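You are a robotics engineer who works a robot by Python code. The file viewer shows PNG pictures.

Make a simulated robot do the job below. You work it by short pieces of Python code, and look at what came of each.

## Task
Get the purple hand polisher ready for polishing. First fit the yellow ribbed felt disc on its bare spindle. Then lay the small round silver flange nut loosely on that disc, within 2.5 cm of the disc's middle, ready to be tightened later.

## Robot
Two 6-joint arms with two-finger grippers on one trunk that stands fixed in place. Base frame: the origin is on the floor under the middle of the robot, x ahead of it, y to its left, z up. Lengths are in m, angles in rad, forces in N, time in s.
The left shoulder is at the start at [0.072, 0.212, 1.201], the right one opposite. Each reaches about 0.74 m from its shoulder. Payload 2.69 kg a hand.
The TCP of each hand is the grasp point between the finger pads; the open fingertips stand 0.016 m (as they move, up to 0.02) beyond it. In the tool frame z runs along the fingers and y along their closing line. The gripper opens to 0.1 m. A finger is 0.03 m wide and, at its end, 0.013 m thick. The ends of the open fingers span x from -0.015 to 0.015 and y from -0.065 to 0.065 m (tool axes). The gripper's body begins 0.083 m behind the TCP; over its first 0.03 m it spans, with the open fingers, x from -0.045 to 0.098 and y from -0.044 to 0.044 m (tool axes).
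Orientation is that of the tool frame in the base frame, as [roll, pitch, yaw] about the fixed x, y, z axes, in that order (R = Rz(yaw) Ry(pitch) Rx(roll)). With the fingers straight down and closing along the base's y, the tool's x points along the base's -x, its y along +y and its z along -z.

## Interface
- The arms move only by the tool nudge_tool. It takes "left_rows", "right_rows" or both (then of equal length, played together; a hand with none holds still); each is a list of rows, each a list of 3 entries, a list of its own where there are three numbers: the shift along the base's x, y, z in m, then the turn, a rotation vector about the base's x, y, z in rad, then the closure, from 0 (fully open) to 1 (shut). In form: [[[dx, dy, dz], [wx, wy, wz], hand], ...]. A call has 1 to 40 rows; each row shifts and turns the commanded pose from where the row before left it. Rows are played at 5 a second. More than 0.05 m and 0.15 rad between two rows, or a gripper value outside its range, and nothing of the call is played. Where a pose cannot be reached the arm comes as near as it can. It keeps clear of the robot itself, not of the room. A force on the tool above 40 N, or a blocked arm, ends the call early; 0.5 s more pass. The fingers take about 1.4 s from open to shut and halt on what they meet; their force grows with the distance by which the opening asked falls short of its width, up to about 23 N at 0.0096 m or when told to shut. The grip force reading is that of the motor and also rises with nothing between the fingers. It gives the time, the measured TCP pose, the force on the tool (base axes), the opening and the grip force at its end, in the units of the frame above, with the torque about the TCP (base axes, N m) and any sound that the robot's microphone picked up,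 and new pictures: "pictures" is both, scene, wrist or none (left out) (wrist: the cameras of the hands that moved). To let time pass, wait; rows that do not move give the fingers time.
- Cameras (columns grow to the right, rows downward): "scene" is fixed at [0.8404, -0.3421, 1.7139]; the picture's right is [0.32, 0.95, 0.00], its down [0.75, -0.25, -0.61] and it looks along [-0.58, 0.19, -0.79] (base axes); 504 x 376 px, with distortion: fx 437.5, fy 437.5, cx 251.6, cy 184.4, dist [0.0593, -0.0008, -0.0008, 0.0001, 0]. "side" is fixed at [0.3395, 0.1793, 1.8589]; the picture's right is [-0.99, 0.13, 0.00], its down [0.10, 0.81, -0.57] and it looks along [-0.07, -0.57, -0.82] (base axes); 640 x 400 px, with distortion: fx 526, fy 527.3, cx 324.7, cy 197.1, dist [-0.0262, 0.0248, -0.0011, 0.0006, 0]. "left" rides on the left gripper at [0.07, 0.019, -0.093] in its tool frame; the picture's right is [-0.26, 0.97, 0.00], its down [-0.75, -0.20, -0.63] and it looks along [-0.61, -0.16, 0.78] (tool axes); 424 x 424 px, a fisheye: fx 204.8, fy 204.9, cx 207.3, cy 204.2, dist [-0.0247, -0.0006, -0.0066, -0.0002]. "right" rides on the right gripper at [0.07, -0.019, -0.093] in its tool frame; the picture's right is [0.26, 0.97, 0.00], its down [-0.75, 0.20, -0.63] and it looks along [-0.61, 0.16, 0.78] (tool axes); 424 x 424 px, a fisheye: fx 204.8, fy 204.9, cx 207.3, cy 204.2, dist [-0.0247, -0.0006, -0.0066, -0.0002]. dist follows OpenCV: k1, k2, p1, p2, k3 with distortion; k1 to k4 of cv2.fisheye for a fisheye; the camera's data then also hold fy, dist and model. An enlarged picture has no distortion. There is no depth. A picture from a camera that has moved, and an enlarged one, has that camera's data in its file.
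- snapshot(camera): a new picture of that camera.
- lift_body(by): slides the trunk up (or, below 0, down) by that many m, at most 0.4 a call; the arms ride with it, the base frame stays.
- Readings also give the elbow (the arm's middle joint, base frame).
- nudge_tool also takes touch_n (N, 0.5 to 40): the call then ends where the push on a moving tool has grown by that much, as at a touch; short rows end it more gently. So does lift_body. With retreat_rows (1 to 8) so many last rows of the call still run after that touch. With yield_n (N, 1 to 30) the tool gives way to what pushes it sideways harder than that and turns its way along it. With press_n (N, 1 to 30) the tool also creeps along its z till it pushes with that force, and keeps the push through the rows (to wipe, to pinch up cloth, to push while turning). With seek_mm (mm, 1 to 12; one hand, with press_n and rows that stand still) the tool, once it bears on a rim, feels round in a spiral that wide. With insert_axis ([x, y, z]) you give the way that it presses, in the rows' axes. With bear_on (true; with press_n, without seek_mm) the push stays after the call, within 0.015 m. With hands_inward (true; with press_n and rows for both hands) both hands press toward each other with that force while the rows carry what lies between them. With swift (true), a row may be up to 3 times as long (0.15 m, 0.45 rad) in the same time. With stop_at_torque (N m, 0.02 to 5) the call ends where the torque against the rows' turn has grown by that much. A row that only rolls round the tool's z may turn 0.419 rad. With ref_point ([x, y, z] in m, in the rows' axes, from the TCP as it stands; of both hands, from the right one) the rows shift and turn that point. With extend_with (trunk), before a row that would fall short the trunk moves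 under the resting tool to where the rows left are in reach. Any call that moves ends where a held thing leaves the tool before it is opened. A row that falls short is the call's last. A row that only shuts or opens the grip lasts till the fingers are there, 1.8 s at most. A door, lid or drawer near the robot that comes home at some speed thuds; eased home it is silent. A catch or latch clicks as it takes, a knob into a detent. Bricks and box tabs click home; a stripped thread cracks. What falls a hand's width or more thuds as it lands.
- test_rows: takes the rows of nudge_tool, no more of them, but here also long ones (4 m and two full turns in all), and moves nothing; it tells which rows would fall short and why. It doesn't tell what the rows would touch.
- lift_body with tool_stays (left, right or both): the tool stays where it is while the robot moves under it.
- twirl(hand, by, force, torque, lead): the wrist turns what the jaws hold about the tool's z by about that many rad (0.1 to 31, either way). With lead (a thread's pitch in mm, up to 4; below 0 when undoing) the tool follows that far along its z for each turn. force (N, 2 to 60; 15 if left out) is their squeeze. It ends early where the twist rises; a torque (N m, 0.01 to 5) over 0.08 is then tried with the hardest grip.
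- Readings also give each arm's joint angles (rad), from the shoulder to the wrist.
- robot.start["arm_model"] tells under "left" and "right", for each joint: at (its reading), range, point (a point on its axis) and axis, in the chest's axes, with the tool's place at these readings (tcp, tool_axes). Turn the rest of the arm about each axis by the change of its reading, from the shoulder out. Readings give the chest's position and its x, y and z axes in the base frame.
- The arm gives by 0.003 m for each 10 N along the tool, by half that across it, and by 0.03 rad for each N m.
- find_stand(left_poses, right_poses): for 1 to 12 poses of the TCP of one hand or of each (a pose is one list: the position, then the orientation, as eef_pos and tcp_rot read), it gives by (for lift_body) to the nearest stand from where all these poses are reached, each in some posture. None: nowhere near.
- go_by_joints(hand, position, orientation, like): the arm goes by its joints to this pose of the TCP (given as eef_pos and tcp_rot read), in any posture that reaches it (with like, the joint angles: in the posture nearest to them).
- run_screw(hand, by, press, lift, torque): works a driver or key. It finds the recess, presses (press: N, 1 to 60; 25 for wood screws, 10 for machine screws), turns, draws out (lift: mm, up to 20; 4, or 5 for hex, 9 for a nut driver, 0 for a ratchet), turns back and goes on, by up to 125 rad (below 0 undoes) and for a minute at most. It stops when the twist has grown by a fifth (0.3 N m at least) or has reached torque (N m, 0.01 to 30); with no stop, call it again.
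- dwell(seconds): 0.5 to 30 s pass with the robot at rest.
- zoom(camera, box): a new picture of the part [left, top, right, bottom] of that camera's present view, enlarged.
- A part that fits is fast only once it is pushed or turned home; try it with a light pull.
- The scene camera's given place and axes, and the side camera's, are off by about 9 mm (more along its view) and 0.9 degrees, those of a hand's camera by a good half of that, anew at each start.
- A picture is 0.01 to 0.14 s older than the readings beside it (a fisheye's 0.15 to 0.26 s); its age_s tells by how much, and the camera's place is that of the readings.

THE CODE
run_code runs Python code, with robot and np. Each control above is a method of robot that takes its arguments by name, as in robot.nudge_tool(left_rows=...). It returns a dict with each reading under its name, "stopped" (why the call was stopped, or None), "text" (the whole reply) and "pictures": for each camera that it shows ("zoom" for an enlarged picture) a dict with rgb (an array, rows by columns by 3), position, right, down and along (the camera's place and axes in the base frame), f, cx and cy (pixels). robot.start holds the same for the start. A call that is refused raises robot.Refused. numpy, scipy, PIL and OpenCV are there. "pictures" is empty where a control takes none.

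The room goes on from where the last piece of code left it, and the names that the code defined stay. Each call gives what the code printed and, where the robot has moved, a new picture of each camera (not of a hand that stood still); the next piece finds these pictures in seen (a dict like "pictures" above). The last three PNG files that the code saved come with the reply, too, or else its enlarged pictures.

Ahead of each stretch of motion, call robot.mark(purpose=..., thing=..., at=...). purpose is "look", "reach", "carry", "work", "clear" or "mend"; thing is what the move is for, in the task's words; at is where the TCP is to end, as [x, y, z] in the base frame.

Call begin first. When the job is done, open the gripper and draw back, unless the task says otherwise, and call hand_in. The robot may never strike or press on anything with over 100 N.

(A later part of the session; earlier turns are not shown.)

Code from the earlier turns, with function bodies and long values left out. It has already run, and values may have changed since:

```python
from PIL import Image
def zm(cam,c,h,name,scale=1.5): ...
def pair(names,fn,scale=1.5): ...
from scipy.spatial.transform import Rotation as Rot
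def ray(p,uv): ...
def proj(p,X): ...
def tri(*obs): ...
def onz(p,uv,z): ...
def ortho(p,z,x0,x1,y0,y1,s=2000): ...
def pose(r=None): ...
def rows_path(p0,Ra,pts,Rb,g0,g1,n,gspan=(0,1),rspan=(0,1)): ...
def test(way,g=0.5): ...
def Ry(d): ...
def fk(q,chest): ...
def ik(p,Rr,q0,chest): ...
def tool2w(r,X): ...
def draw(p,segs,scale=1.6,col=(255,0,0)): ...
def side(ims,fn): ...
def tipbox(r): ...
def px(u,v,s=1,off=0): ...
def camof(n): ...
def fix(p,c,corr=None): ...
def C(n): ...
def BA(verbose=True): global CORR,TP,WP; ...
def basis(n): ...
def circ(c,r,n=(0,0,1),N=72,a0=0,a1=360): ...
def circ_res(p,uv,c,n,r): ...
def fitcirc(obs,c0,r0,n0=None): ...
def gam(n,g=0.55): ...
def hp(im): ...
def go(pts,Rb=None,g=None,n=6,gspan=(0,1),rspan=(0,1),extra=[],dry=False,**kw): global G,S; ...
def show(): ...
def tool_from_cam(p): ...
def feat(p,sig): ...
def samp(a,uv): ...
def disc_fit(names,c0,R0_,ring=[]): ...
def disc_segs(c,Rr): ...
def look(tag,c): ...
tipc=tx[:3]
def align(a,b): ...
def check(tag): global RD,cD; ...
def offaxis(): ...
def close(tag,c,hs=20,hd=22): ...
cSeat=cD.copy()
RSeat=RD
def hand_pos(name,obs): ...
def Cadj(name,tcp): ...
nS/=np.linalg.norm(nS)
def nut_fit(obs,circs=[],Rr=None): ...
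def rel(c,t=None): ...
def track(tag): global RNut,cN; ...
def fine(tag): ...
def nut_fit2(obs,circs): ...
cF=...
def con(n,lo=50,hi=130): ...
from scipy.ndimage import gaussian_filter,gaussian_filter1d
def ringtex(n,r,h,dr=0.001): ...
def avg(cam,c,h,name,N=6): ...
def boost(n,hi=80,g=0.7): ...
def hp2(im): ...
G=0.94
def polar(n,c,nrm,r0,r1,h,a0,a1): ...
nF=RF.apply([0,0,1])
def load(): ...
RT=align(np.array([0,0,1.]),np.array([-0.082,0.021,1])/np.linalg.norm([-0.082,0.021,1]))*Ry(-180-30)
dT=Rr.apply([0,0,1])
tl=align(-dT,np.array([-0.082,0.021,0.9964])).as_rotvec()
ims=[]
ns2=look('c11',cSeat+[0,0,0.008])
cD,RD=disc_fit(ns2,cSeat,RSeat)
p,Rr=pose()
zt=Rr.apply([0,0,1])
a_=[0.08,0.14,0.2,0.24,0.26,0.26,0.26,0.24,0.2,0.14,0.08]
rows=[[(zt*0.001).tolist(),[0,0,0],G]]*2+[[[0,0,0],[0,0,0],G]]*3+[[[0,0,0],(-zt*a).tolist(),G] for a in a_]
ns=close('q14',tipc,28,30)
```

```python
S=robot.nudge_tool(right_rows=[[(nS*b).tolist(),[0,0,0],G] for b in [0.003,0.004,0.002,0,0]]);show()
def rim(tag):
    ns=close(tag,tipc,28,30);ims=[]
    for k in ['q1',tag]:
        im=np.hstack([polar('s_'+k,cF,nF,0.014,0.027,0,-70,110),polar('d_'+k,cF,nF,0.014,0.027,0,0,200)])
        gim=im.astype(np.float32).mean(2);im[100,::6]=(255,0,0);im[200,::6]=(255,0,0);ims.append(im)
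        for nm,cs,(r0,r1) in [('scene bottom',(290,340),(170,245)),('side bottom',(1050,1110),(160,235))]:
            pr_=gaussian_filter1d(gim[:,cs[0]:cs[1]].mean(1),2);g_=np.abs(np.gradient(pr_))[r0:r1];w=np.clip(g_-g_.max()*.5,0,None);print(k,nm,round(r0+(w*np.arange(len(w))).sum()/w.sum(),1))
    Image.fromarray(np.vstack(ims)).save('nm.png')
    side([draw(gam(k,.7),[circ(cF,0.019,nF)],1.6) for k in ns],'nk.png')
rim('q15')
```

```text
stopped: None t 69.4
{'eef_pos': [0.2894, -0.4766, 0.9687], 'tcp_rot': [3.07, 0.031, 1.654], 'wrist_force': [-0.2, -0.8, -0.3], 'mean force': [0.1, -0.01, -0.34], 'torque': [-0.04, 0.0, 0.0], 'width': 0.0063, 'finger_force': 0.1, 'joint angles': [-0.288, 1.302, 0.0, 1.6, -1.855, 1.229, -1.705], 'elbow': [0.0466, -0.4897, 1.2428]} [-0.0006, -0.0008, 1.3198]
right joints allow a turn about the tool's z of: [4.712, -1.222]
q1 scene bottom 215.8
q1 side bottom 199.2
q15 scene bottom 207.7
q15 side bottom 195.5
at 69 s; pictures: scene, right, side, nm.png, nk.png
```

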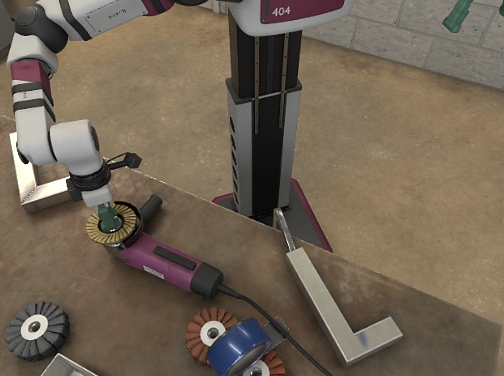

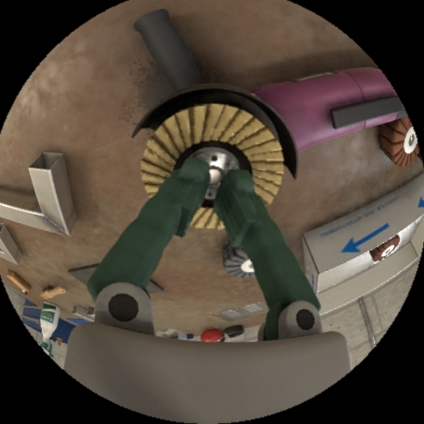

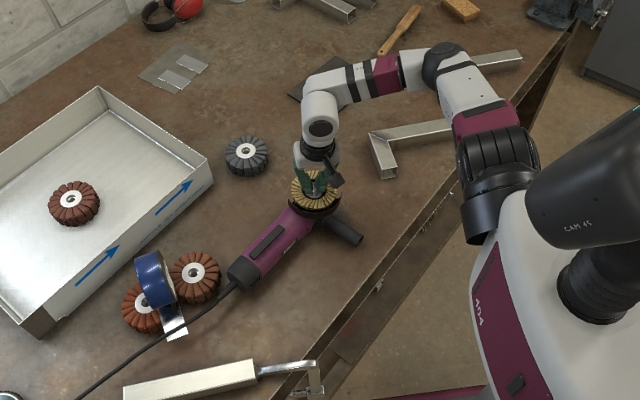

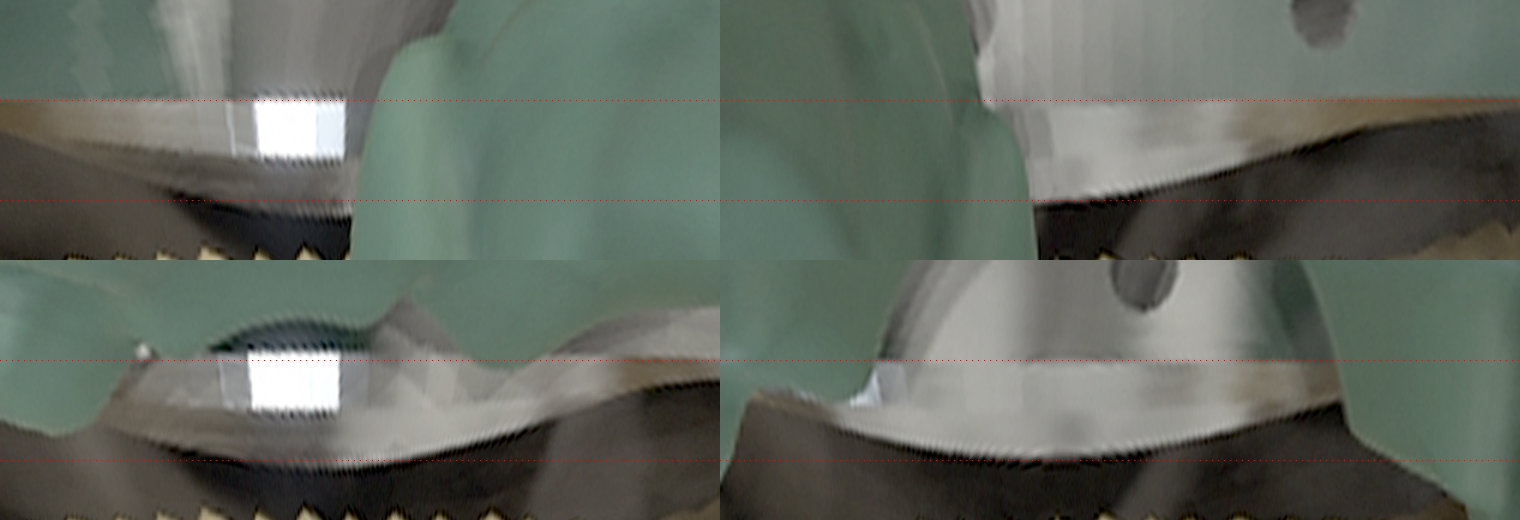

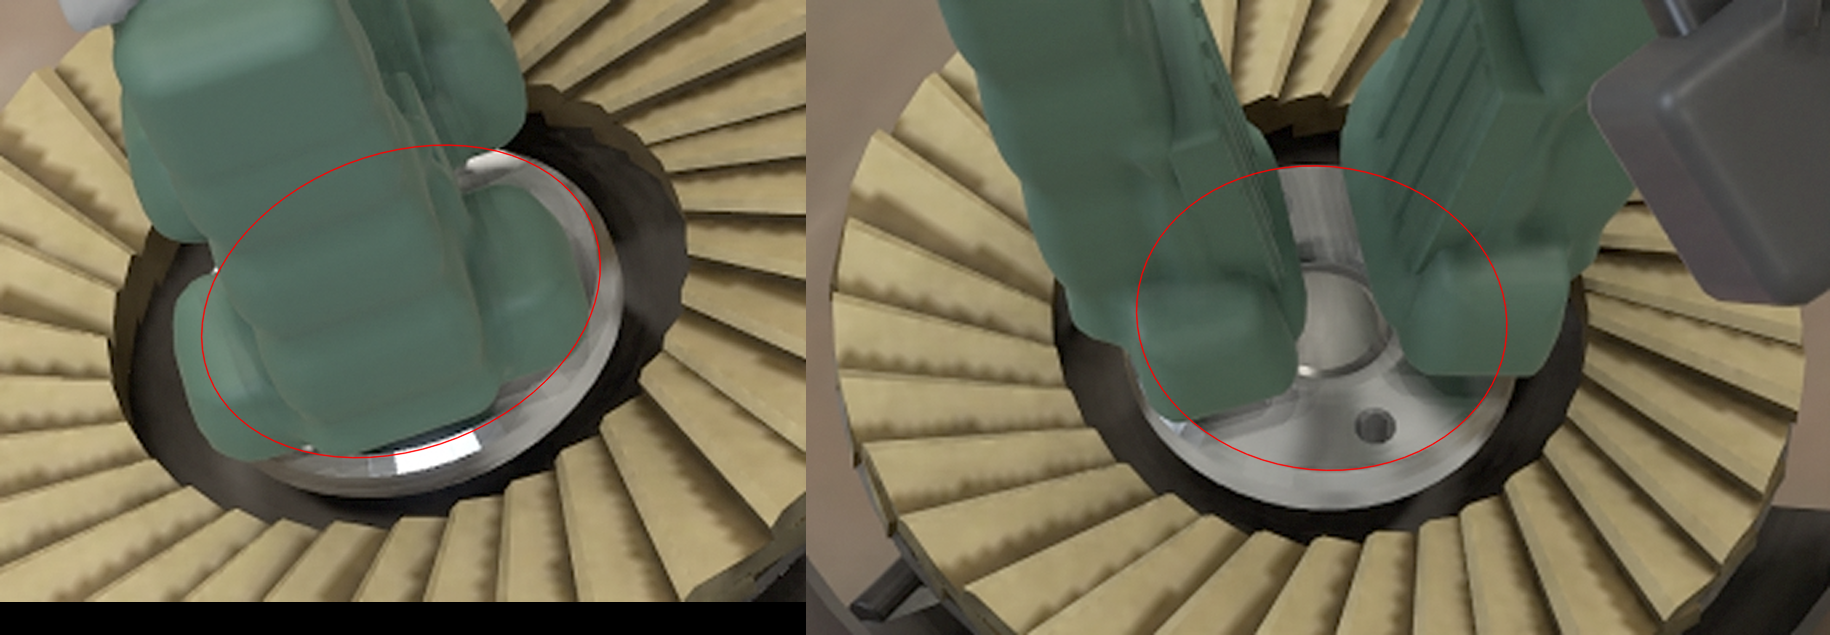

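```python
import inspect
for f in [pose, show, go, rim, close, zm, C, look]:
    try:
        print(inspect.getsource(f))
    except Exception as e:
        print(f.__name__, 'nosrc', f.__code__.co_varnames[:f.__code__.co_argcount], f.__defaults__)
print(S['text'][:1500])
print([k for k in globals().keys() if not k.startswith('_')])
```

```text
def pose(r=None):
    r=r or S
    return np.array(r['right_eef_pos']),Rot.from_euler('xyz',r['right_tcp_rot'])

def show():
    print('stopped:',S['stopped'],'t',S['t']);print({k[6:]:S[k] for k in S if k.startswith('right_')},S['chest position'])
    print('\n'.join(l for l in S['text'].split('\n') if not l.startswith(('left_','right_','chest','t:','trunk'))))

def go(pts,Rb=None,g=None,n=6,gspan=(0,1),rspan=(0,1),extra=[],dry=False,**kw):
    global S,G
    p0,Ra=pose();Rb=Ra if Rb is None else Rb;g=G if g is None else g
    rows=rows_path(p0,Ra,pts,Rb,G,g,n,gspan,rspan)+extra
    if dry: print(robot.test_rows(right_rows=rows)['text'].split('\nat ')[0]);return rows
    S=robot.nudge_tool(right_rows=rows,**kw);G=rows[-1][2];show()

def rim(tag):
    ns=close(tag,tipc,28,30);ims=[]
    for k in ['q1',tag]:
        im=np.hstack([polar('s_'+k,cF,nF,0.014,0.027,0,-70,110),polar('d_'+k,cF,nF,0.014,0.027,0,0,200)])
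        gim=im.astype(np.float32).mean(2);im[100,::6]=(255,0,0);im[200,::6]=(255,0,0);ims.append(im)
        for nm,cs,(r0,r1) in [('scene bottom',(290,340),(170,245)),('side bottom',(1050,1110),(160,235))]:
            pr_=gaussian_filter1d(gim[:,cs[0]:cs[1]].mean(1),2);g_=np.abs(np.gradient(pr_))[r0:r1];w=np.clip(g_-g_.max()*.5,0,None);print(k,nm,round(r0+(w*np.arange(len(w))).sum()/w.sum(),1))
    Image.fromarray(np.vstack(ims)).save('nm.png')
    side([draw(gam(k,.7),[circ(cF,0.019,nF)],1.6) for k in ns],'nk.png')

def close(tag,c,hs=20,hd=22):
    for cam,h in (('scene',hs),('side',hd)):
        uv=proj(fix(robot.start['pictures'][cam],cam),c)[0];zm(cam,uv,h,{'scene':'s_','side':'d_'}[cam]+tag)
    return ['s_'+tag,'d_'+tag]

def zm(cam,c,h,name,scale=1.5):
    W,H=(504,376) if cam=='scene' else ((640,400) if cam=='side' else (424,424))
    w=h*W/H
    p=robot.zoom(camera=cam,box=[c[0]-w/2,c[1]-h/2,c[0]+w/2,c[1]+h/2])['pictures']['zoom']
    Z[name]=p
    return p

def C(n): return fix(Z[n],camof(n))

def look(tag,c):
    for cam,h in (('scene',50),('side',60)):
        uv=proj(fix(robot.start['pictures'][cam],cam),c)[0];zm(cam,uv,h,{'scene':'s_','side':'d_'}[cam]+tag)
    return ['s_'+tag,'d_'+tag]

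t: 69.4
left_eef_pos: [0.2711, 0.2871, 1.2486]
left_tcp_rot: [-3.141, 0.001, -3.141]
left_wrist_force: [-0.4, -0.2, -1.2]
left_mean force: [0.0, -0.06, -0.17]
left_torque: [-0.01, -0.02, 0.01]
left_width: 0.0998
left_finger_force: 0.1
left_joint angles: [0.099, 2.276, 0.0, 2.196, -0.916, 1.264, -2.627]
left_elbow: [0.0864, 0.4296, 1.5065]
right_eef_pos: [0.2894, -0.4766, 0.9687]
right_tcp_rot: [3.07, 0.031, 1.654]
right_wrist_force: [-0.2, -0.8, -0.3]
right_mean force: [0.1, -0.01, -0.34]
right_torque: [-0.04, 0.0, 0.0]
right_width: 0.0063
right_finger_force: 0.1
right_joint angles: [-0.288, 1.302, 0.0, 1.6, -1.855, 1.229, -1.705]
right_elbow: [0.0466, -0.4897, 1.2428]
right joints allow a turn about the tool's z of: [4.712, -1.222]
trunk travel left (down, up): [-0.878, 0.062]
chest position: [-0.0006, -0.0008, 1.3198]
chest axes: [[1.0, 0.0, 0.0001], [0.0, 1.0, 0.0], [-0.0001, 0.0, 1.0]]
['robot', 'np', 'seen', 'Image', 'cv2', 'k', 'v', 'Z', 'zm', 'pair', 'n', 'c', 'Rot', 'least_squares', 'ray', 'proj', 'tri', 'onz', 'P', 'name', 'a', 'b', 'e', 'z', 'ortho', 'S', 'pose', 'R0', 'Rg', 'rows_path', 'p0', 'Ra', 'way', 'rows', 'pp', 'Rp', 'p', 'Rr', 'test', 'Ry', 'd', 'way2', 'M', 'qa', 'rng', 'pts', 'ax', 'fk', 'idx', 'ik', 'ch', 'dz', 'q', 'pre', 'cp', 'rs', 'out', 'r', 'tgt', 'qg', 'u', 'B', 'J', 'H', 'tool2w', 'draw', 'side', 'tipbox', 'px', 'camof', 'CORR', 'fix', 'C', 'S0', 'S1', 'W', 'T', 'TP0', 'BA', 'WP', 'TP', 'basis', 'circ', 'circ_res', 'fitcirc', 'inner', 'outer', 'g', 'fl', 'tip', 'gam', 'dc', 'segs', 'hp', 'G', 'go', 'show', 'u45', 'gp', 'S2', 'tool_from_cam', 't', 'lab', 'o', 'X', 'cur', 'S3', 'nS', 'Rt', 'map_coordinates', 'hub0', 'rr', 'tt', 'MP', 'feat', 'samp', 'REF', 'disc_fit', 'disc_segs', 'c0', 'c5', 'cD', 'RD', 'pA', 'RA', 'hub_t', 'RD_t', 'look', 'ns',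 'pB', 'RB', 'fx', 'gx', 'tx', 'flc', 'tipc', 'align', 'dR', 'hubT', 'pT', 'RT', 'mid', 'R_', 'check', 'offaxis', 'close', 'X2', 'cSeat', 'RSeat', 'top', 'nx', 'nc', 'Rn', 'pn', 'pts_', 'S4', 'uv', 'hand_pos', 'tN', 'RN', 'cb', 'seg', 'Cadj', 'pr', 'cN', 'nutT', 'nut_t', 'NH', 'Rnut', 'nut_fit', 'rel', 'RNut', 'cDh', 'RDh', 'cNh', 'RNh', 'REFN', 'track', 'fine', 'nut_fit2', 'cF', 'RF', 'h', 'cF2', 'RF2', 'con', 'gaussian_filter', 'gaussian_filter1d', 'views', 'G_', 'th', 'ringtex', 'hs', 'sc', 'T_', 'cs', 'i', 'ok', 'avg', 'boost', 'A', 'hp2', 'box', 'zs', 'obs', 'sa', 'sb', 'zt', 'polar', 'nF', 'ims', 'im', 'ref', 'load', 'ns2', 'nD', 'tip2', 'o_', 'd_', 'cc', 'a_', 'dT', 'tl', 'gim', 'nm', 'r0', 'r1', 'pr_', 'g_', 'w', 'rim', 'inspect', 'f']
at 69 s; pictures: none, as the robot has not moved
```

```python
ns=look('r0',tipc)
ns2=close('r0c',tipc,28,30)
side([gam(k,.7) for k in ns+ns2],'r0_all.png') if False else None
side([gam(k,.7) for k in ns],'r0_a.png')
side([gam(k,.7) for k in ns2],'r0_b.png')
p=robot.snapshot(camera='right')['pictures']['right']
Image.fromarray(p['rgb']).resize((848,848),Image.BICUBIC).save('r0_h.png')
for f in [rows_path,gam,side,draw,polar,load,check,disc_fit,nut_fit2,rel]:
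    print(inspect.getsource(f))
```

```text
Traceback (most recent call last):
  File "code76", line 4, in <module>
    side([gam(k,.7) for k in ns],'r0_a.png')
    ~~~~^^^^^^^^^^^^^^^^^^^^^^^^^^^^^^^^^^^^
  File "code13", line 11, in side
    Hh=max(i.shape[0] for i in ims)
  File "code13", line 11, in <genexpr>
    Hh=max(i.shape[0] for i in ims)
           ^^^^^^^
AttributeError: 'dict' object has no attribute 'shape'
at 69 s; pictures: 289_zoom.png, 290_zoom.png, 291_zoom.png
```

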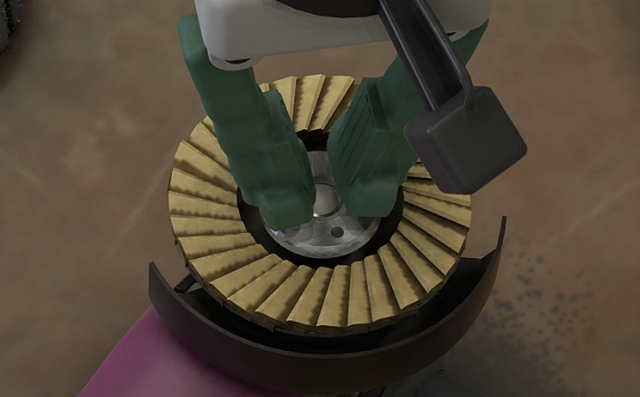

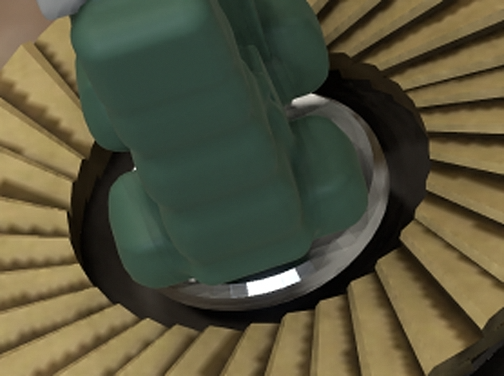

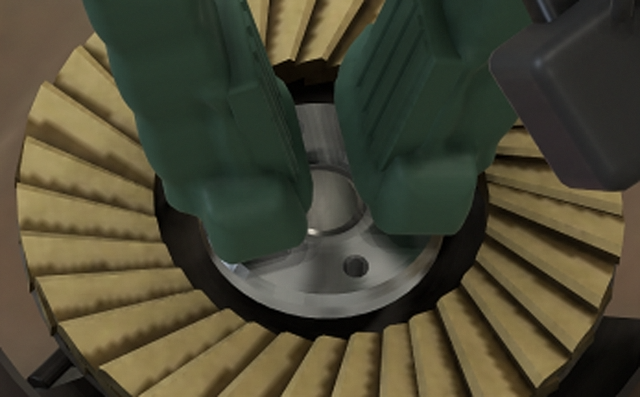

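```python
p0,Ra=pose()
zt=Ra.apply([0,0,1]);print(zt,-nS)
rows=[[[0,0,0],list(zt*0.4),G] for i in range(11)]
print(robot.test_rows(right_rows=rows)['text'][:600])
rows2=rows+[[[0,0,0],list(-zt*0.26),G] for i in range(21)]
print(robot.test_rows(right_rows=rows2)['text'][:600])
p=robot.snapshot(camera='right')['pictures']['right']
Image.fromarray(p['rgb']).resize((848,848),Image.BICUBIC).save('r0_h.png')
p=robot.snapshot(camera='scene')['pictures']['scene']
Image.fromarray(p['rgb']).resize((1008,752),Image.BICUBIC).save('r0_s.png')
p=robot.snapshot(camera='side')['pictures']['side']
Image.fromarray(p['rgb']).resize((1280,800),Image.BICUBIC).save('r0_d.png')
```

```text
[ 0.0739 -0.0249 -0.997 ] [ 0.0837 -0.0209 -0.9963]
every row is in reach
every row is in reach
at 69 s; pictures: scene, side, r0_h.png, r0_s.png, r0_d.png
```

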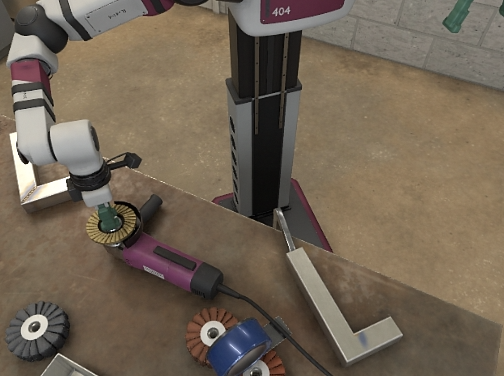

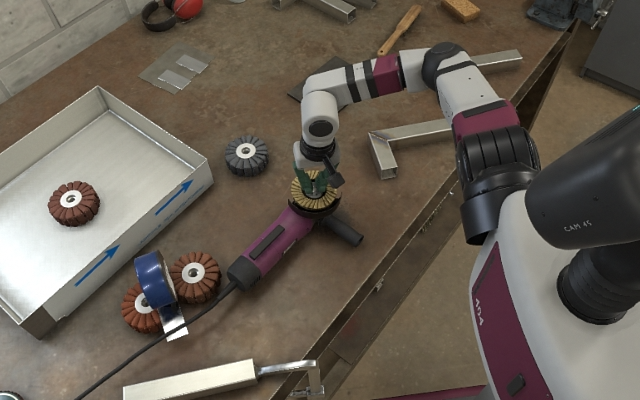

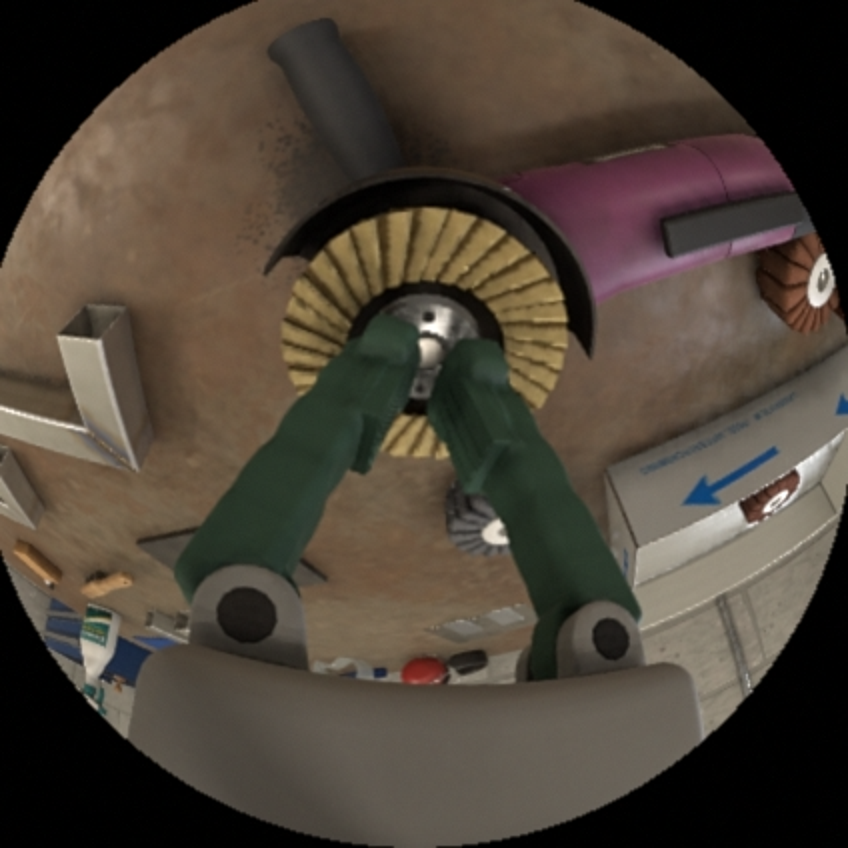

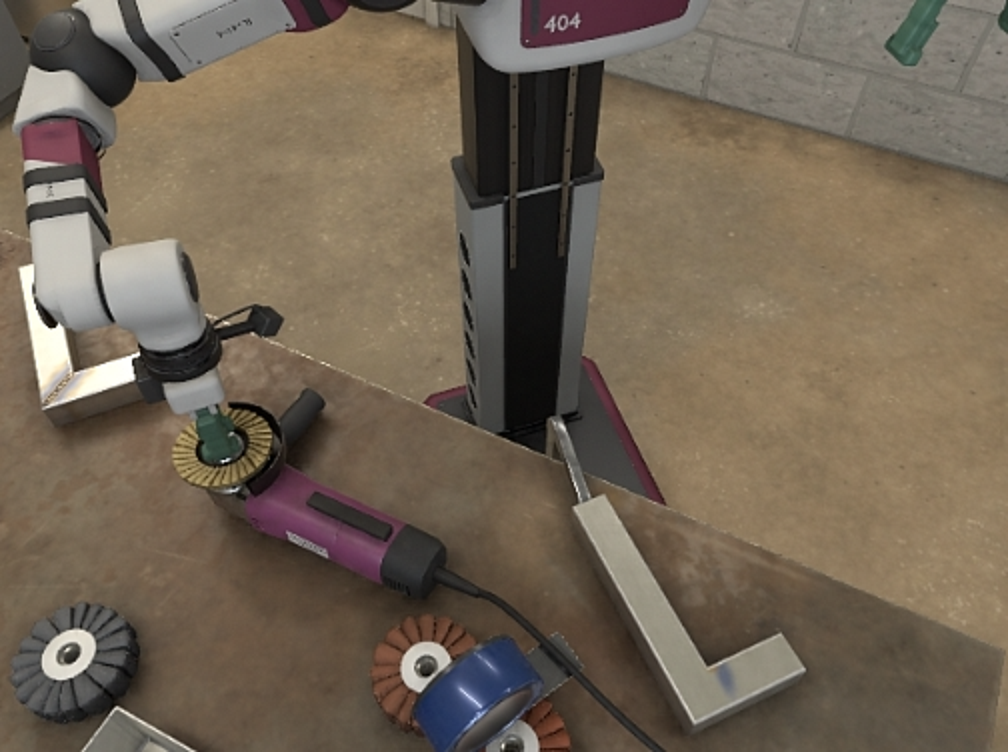

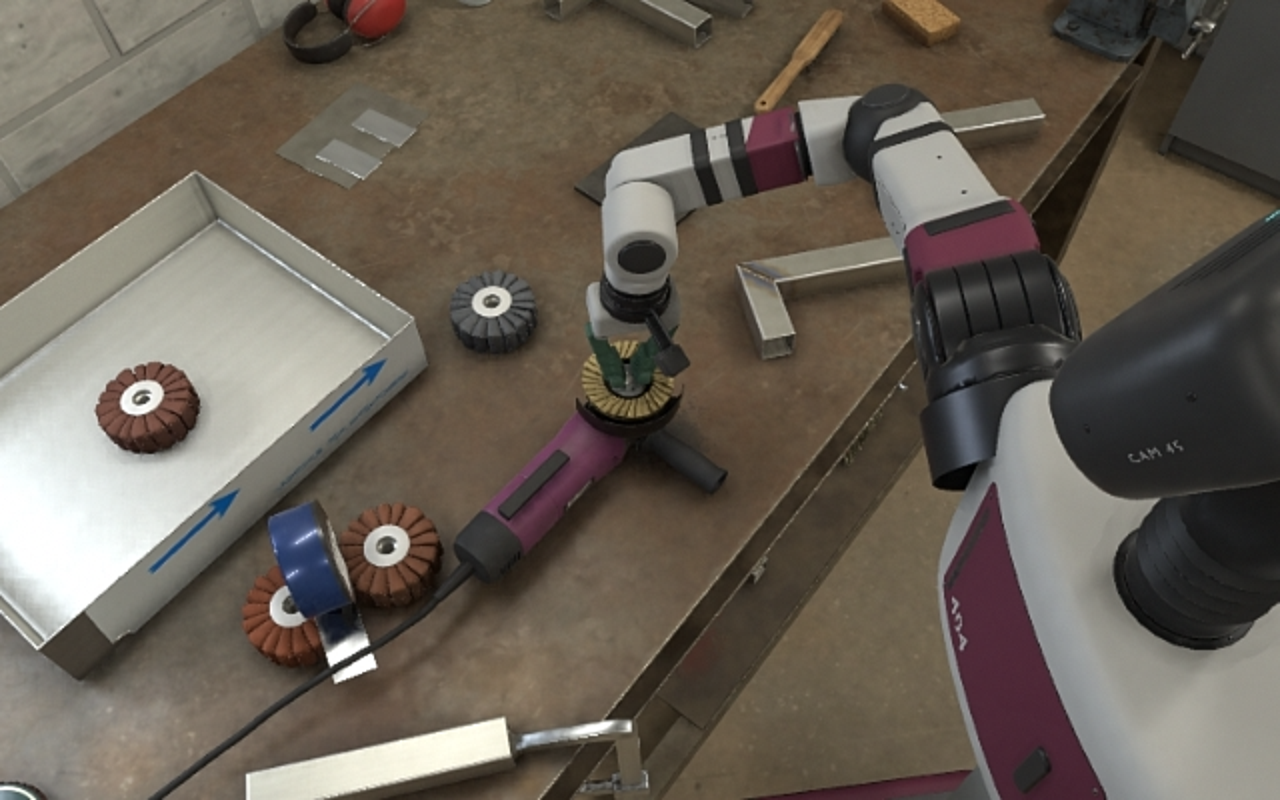

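```python
robot.mark(purpose='mend',thing='silver flange nut',at=[0.290,-0.4766,0.963])
p0,Ra=pose();zt=Ra.apply([0,0,1])
rows=[[[0,0,0],list(zt*a),G] for a in [0.3]+[0.41]*9+[0.3]]
S=robot.nudge_tool(right_rows=rows);show()
print(pose()[1].apply([0,0,1]))
rim('r1')
```

```text
stopped: None t 71.9
{'eef_pos': [0.2881, -0.4769, 0.9688], 'tcp_rot': [-3.082, 0.048, -2.637], 'wrist_force': [0.0, -0.6, 0.0], 'torque': [0.03, -0.01, -0.02], 'width': 0.0063, 'finger_force': 0.0, 'joint angles': [-0.288, 1.302, 0.0, 1.604, -1.862, 1.232, 2.592], 'elbow': [0.0466, -0.4897, 1.2428]} [-0.0004, -0.0009, 1.3198]
right joints allow a turn about the tool's z of: [0.349, -5.585]
[ 0.0707 -0.029  -0.9971]
q1 scene bottom 215.8
q1 side bottom 199.2
r1 scene bottom 207.7
r1 side bottom 195.6
at 72 s; pictures: scene, right, side, nm.png, nk.png
```

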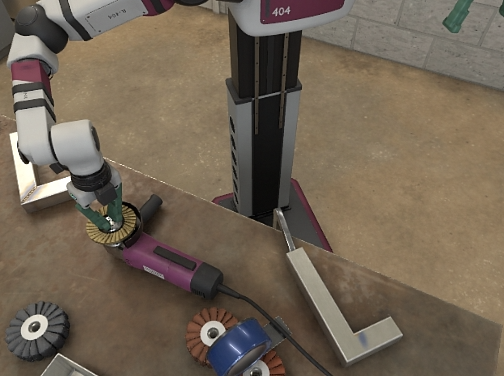

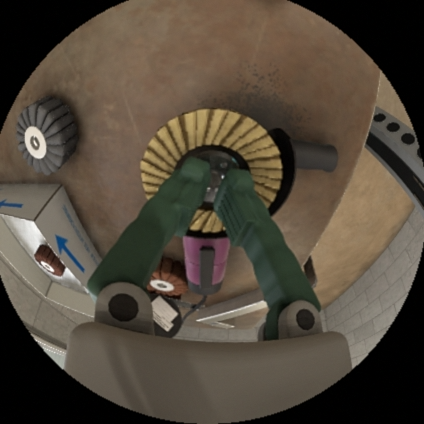

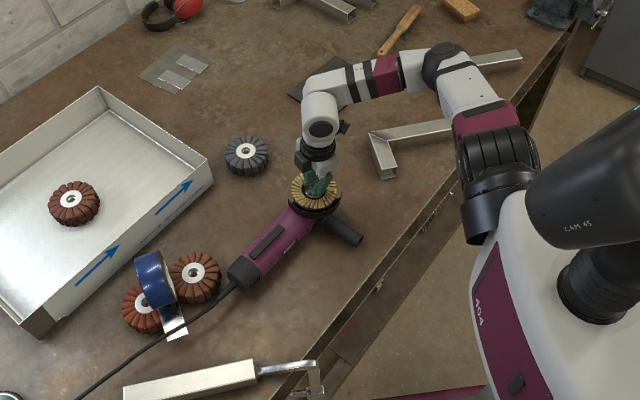

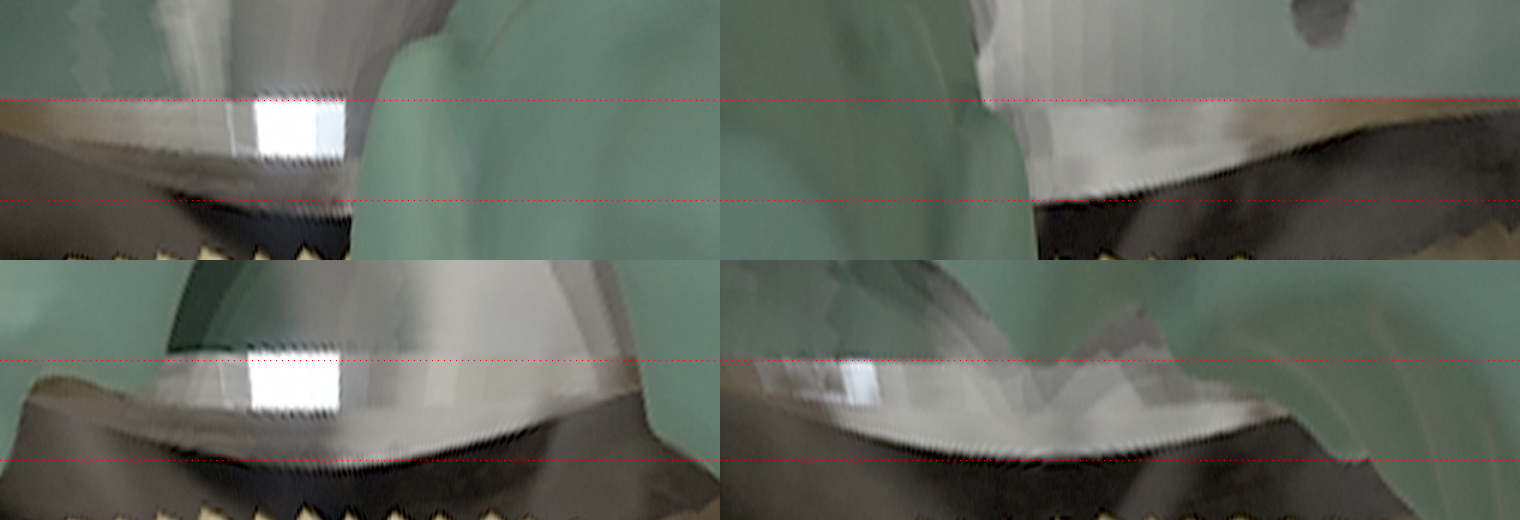

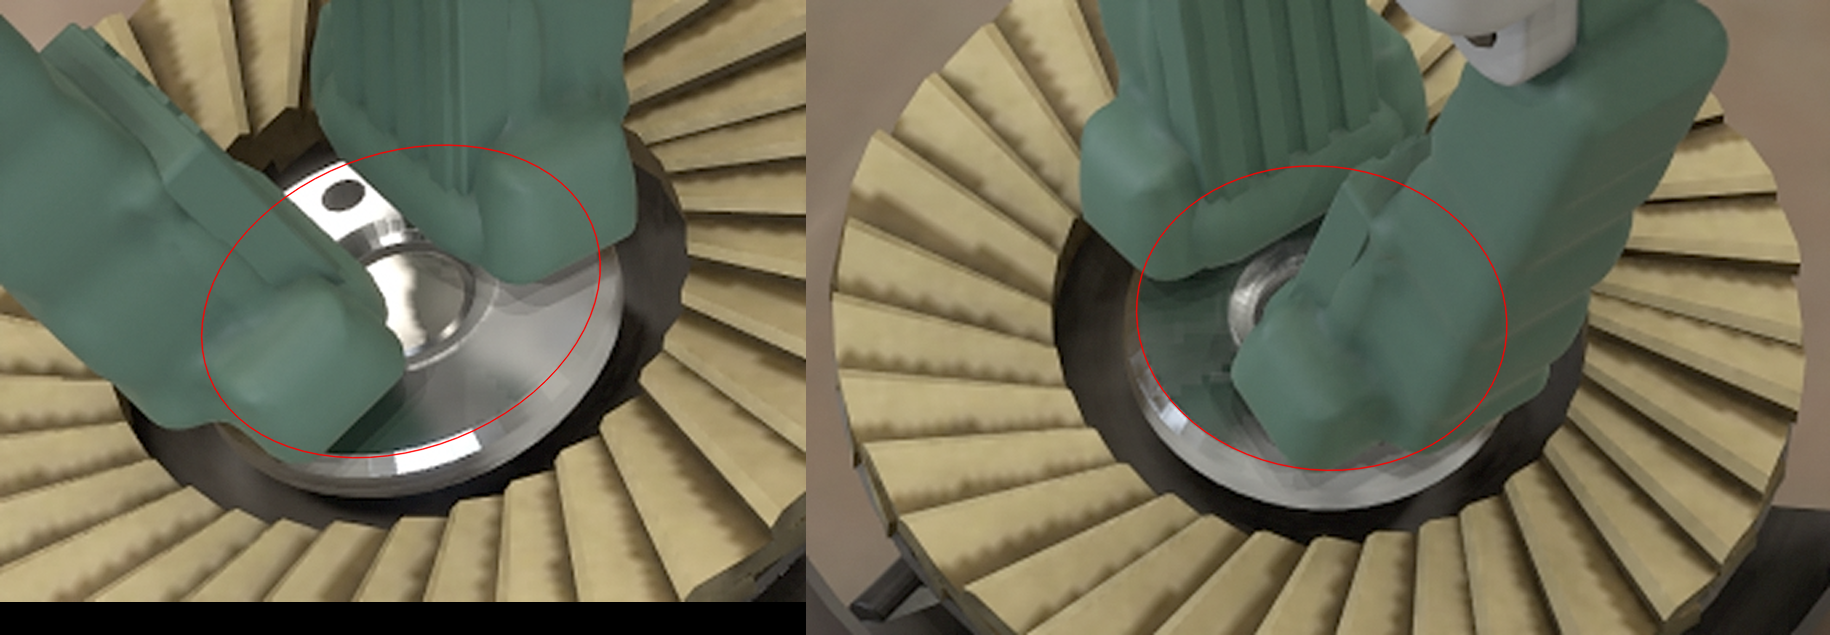

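```python
p0,Ra=pose();zt=Ra.apply([0,0,1])
rows=[[list(zt*0.002+[0.0008,0,0]),[0,0,0],G],[list(zt*0.002),[0,0,0],G],[[0,0,0],[0,0,0],G],[[0,0,0],[0,0,0],G]]+[[[0,0,0],list(-zt*a),G] for a in [0.15]+[0.26]*9+[0.15]]
S=robot.nudge_tool(right_rows=rows,press_n=6,stop_at_torque=0.2);show();load()
rim('r2')
```

```text
stopped: None t 75.3
{'eef_pos': [0.2896, -0.4763, 0.9621], 'tcp_rot': [3.111, -0.073, 0.002], 'wrist_force': [0.9, 0.2, 7.3], 'torque': [0.03, -0.05, -0.05], 'width': 0.0059, 'finger_force': 0.0, 'joint angles': [-0.269, 1.267, 0.0, 1.587, -1.892, 1.246, -0.058], 'elbow': [0.0487, -0.4866, 1.234]} [-0.0019, 0.0005, 1.3198]
right joints allow a turn about the tool's z of: [2.967, -2.793]
F [0.9 0.2 7.6] centre of pressure mm [1.5 3.8] Tz -0.051
q1 scene bottom 215.8
q1 side bottom 199.2
r2 scene bottom 213.3
r2 side bottom 194.1
at 75 s; pictures: scene, right, side, nm.png, nk.png
```

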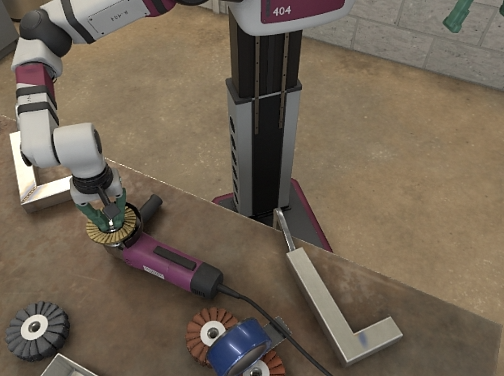

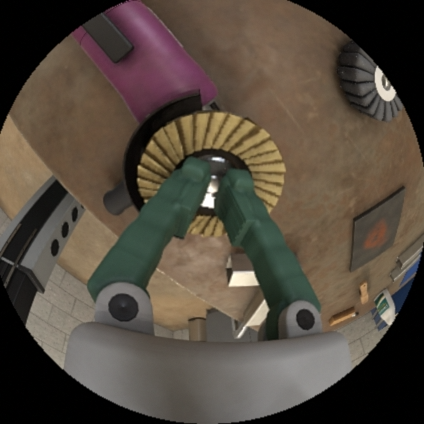

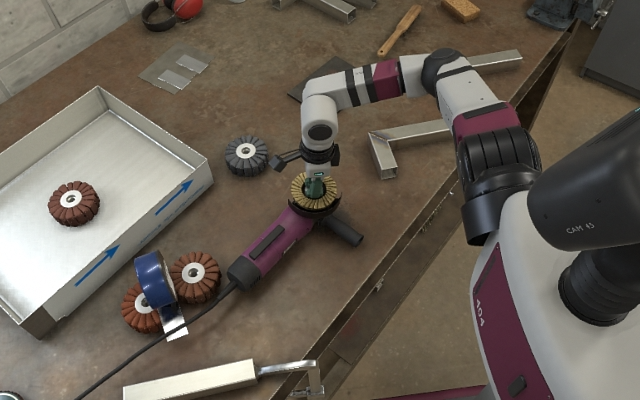

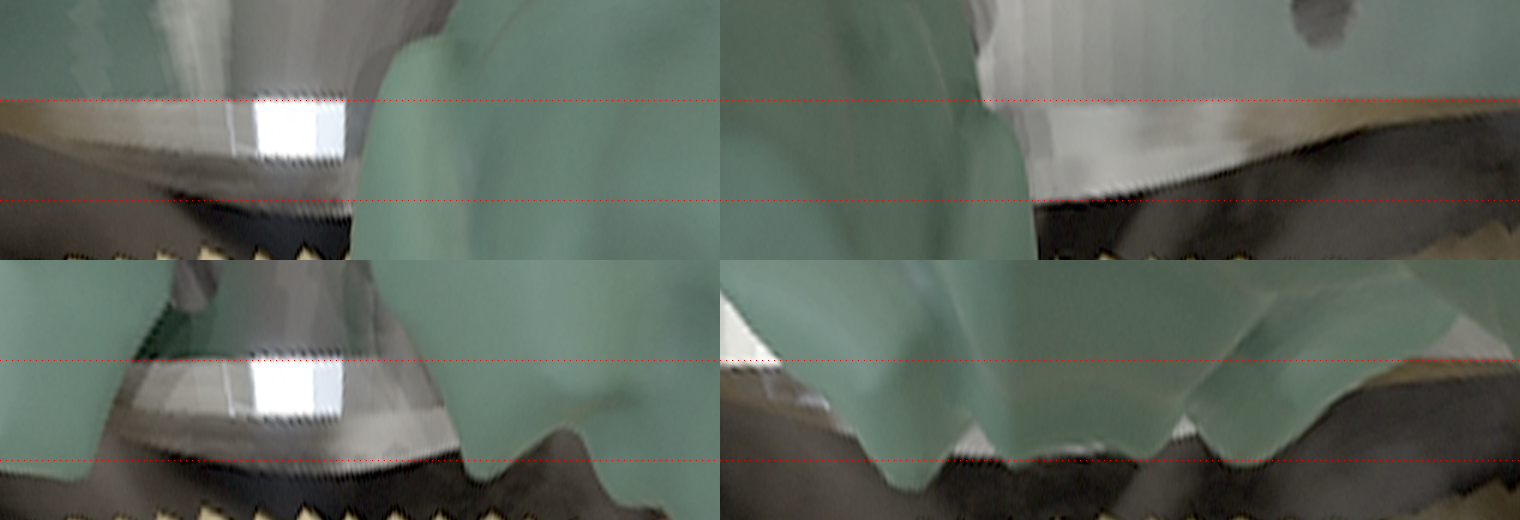

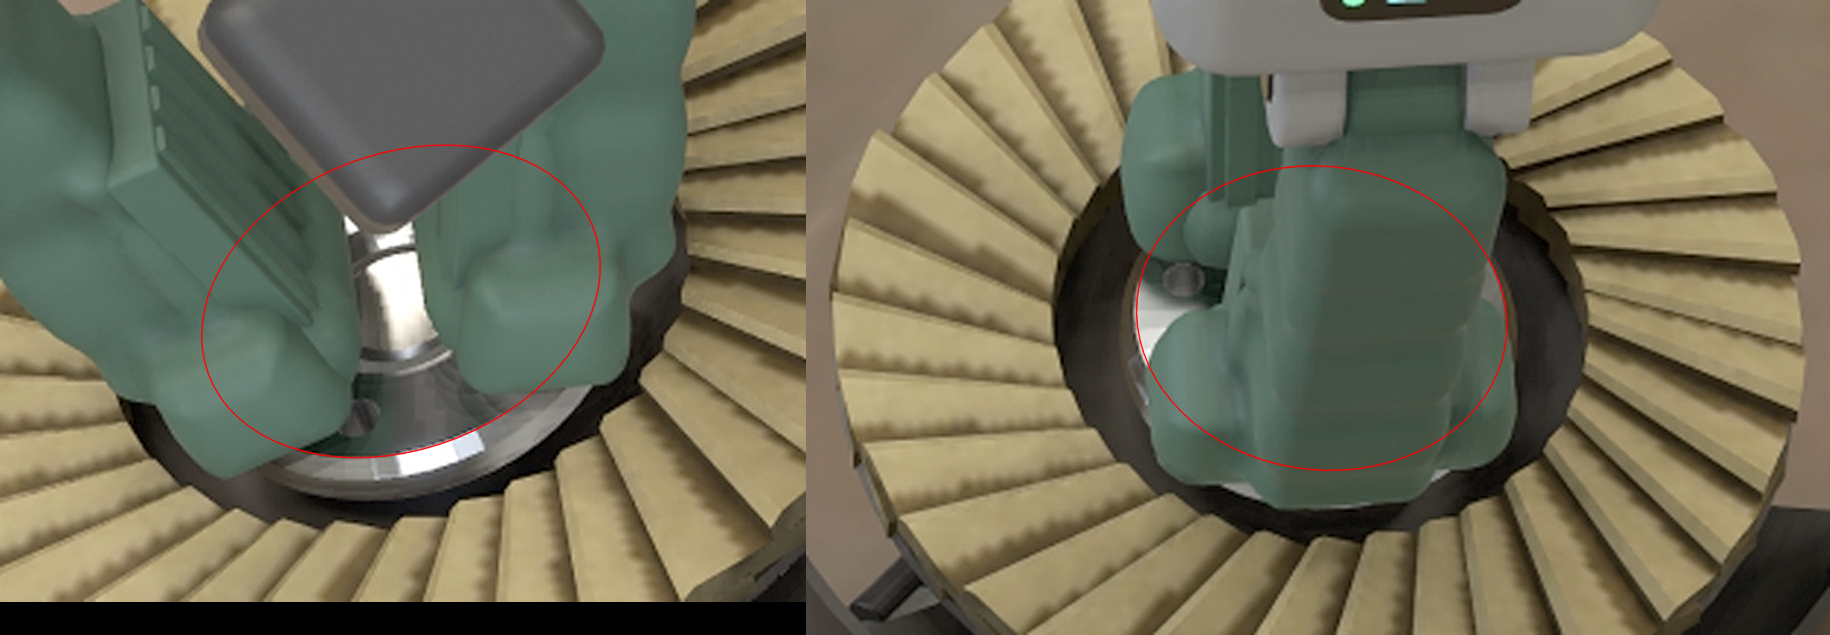

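```python
Rh=Rot.from_euler('xyz',[3.07,0.031,1.654]);xh,yh,zh=Rh.as_matrix().T;print(xh,yh,zh)
pH=np.array([0.2894,-0.4766,0.9687])-0.003*zh-0.008*xh;print(pH)
p0,Ra=pose()
base=rows_path(p0,Ra,[p0-0.012*zh,pH-0.003*zh,pH],Rh,G,0,9,(0.15,1),(0.1,1))
for nm,axv in [('fingers to +y',[1,0,0]),('fingers to -y',[-1,0,0]),('fingers to +x',[0,-1,0]),('fingers to -x',[0,1,0])]:
  for up in (0.045,0.06):
    Rt_=Rot.from_rotvec(np.array(axv)*np.radians(55))*Rh
    rr_=base+rows_path(pH,Rh,[pH-up*zh],Rh,0,0,3)+rows_path(pH-up*zh,Rh,[pH-up*zh],Rt_,0,0,10)
    print(nm,up,Rt_.apply([0,0,1]).round(2),robot.test_rows(right_rows=rr_)['text'].split('\nat ')[0][:300])
```

```text
[-0.0831  0.9961 -0.031 ] [0.9938 0.0851 0.0715] [ 0.0739 -0.0249 -0.997 ]
[ 0.2898 -0.4845  0.9719]
fingers to +y 0.045 [ 0.07  0.8  -0.59] every row is in reach
fingers to +y 0.06 [ 0.07  0.8  -0.59] every row is in reach
fingers to -y 0.045 [ 0.07 -0.83 -0.55] right hand would fall short: row 20, 21, 22 (row 20: joint 4 at its end (1 is at the shoulder); short by 0.001 m and 0.087 rad; another posture of the arm reaches the last pose; with extend_with the robot looks for a place from which the rows are in reach)
fingers to -y 0.06 [ 0.07 -0.83 -0.55] right hand would fall short: row 20, 21, 22 (row 20: joint 4, 5 at its end (1 is at the shoulder); short by 0.001 m and 0.052 rad; another posture of the arm reaches the last pose; with extend_with the robot looks for a place from which the rows are in reach)
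fingers to +x 0.045 [ 0.86 -0.02 -0.51] right hand would fall short: row 16, 17, 18, 19, 20, 21, 22 (row 16: the arm can't take that pose from this posture; short by 0.002 m and 0.087 rad; another posture of the arm reaches the last pose; with extend_with the robot looks for a place from which the rows are in reach)
fingers to +x 0.06 [ 0.86 -0.02 -0.51] right hand would fall short: row 15, 16, 17, 18, 19, 20, 21, 22 (row 15: the arm can't take that pose from this posture; short by 0.002 m and 0.122 rad; another posture of the arm reaches the last pose; with extend_with the robot looks for a place from which the rows are in reach)
fingers to -x 0.045 [-0.77 -0.02 -0.63] right hand would fall short: row 18, 19, 20, 21, 22 (row 18: joint 5 at its end (1 is at the shoulder); short by 0.002 m and 0.122 rad; no clear posture reaches the last pose from here; it does with the tool turned by [0.035, -0.524, -0.017] rad about the base axes; with extend_with the robot looks 
fingers to -x 0.06 [-0.77 -0.02 -0.63] right hand would fall short: row 18, 19, 20, 21, 22 (row 18: joint 5 at its end (1 is at the shoulder); short by 0.003 m and 0.14 rad; no clear posture reaches the last pose from here; it does with the tool turned by [0.035, -0.524, -0.017] rad about the base axes; with extend_with the robot looks f
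at 75 s; pictures: scene, side
```

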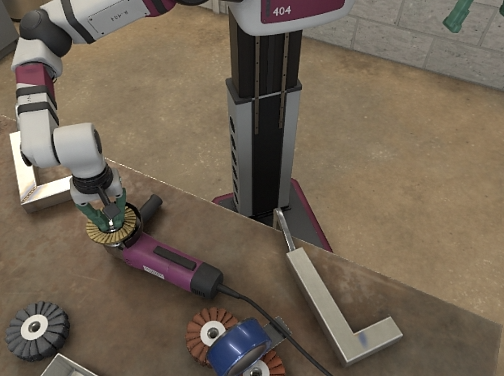

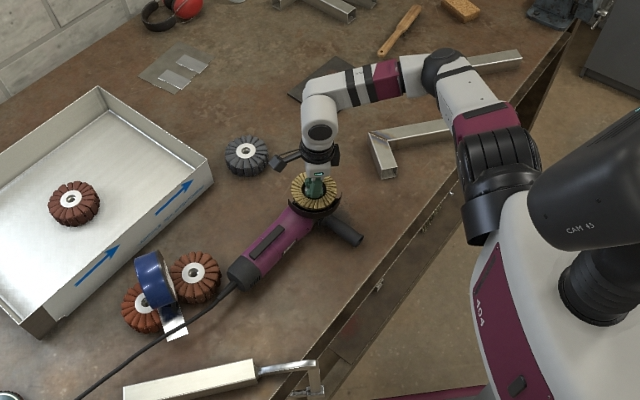

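```python
p0,Ra=pose();zt=Ra.apply([0,0,1])
rows=[[[0,0,0],list(-zt*a),G] for a in [0.17,0.26,0.26,0.17]]
S=robot.nudge_tool(right_rows=rows,press_n=6,stop_at_torque=0.2);show();load()
rim('r3')
```

```text
stopped: None t 76.6
{'eef_pos': [0.2885, -0.4754, 0.9622], 'tcp_rot': [3.059, -0.021, 0.869], 'wrist_force': [0.4, 0.3, 7.2], 'torque': [0.02, -0.05, -0.01], 'width': 0.0059, 'finger_force': 0.0, 'joint angles': [-0.274, 1.269, 0.0, 1.597, -1.901, 1.241, -0.913], 'elbow': [0.0466, -0.4843, 1.2318]} [-0.0018, 0.0004, 1.3198]
right joints allow a turn about the tool's z of: [3.84, -2.094]
F [0.4 0.3 7.5] centre of pressure mm [3.2 2.2] Tz -0.011
q1 scene bottom 215.8
q1 side bottom 199.2
r3 scene bottom 221.0
r3 side bottom 200.9
at 77 s; pictures: scene, right, side, nm.png, nk.png
```

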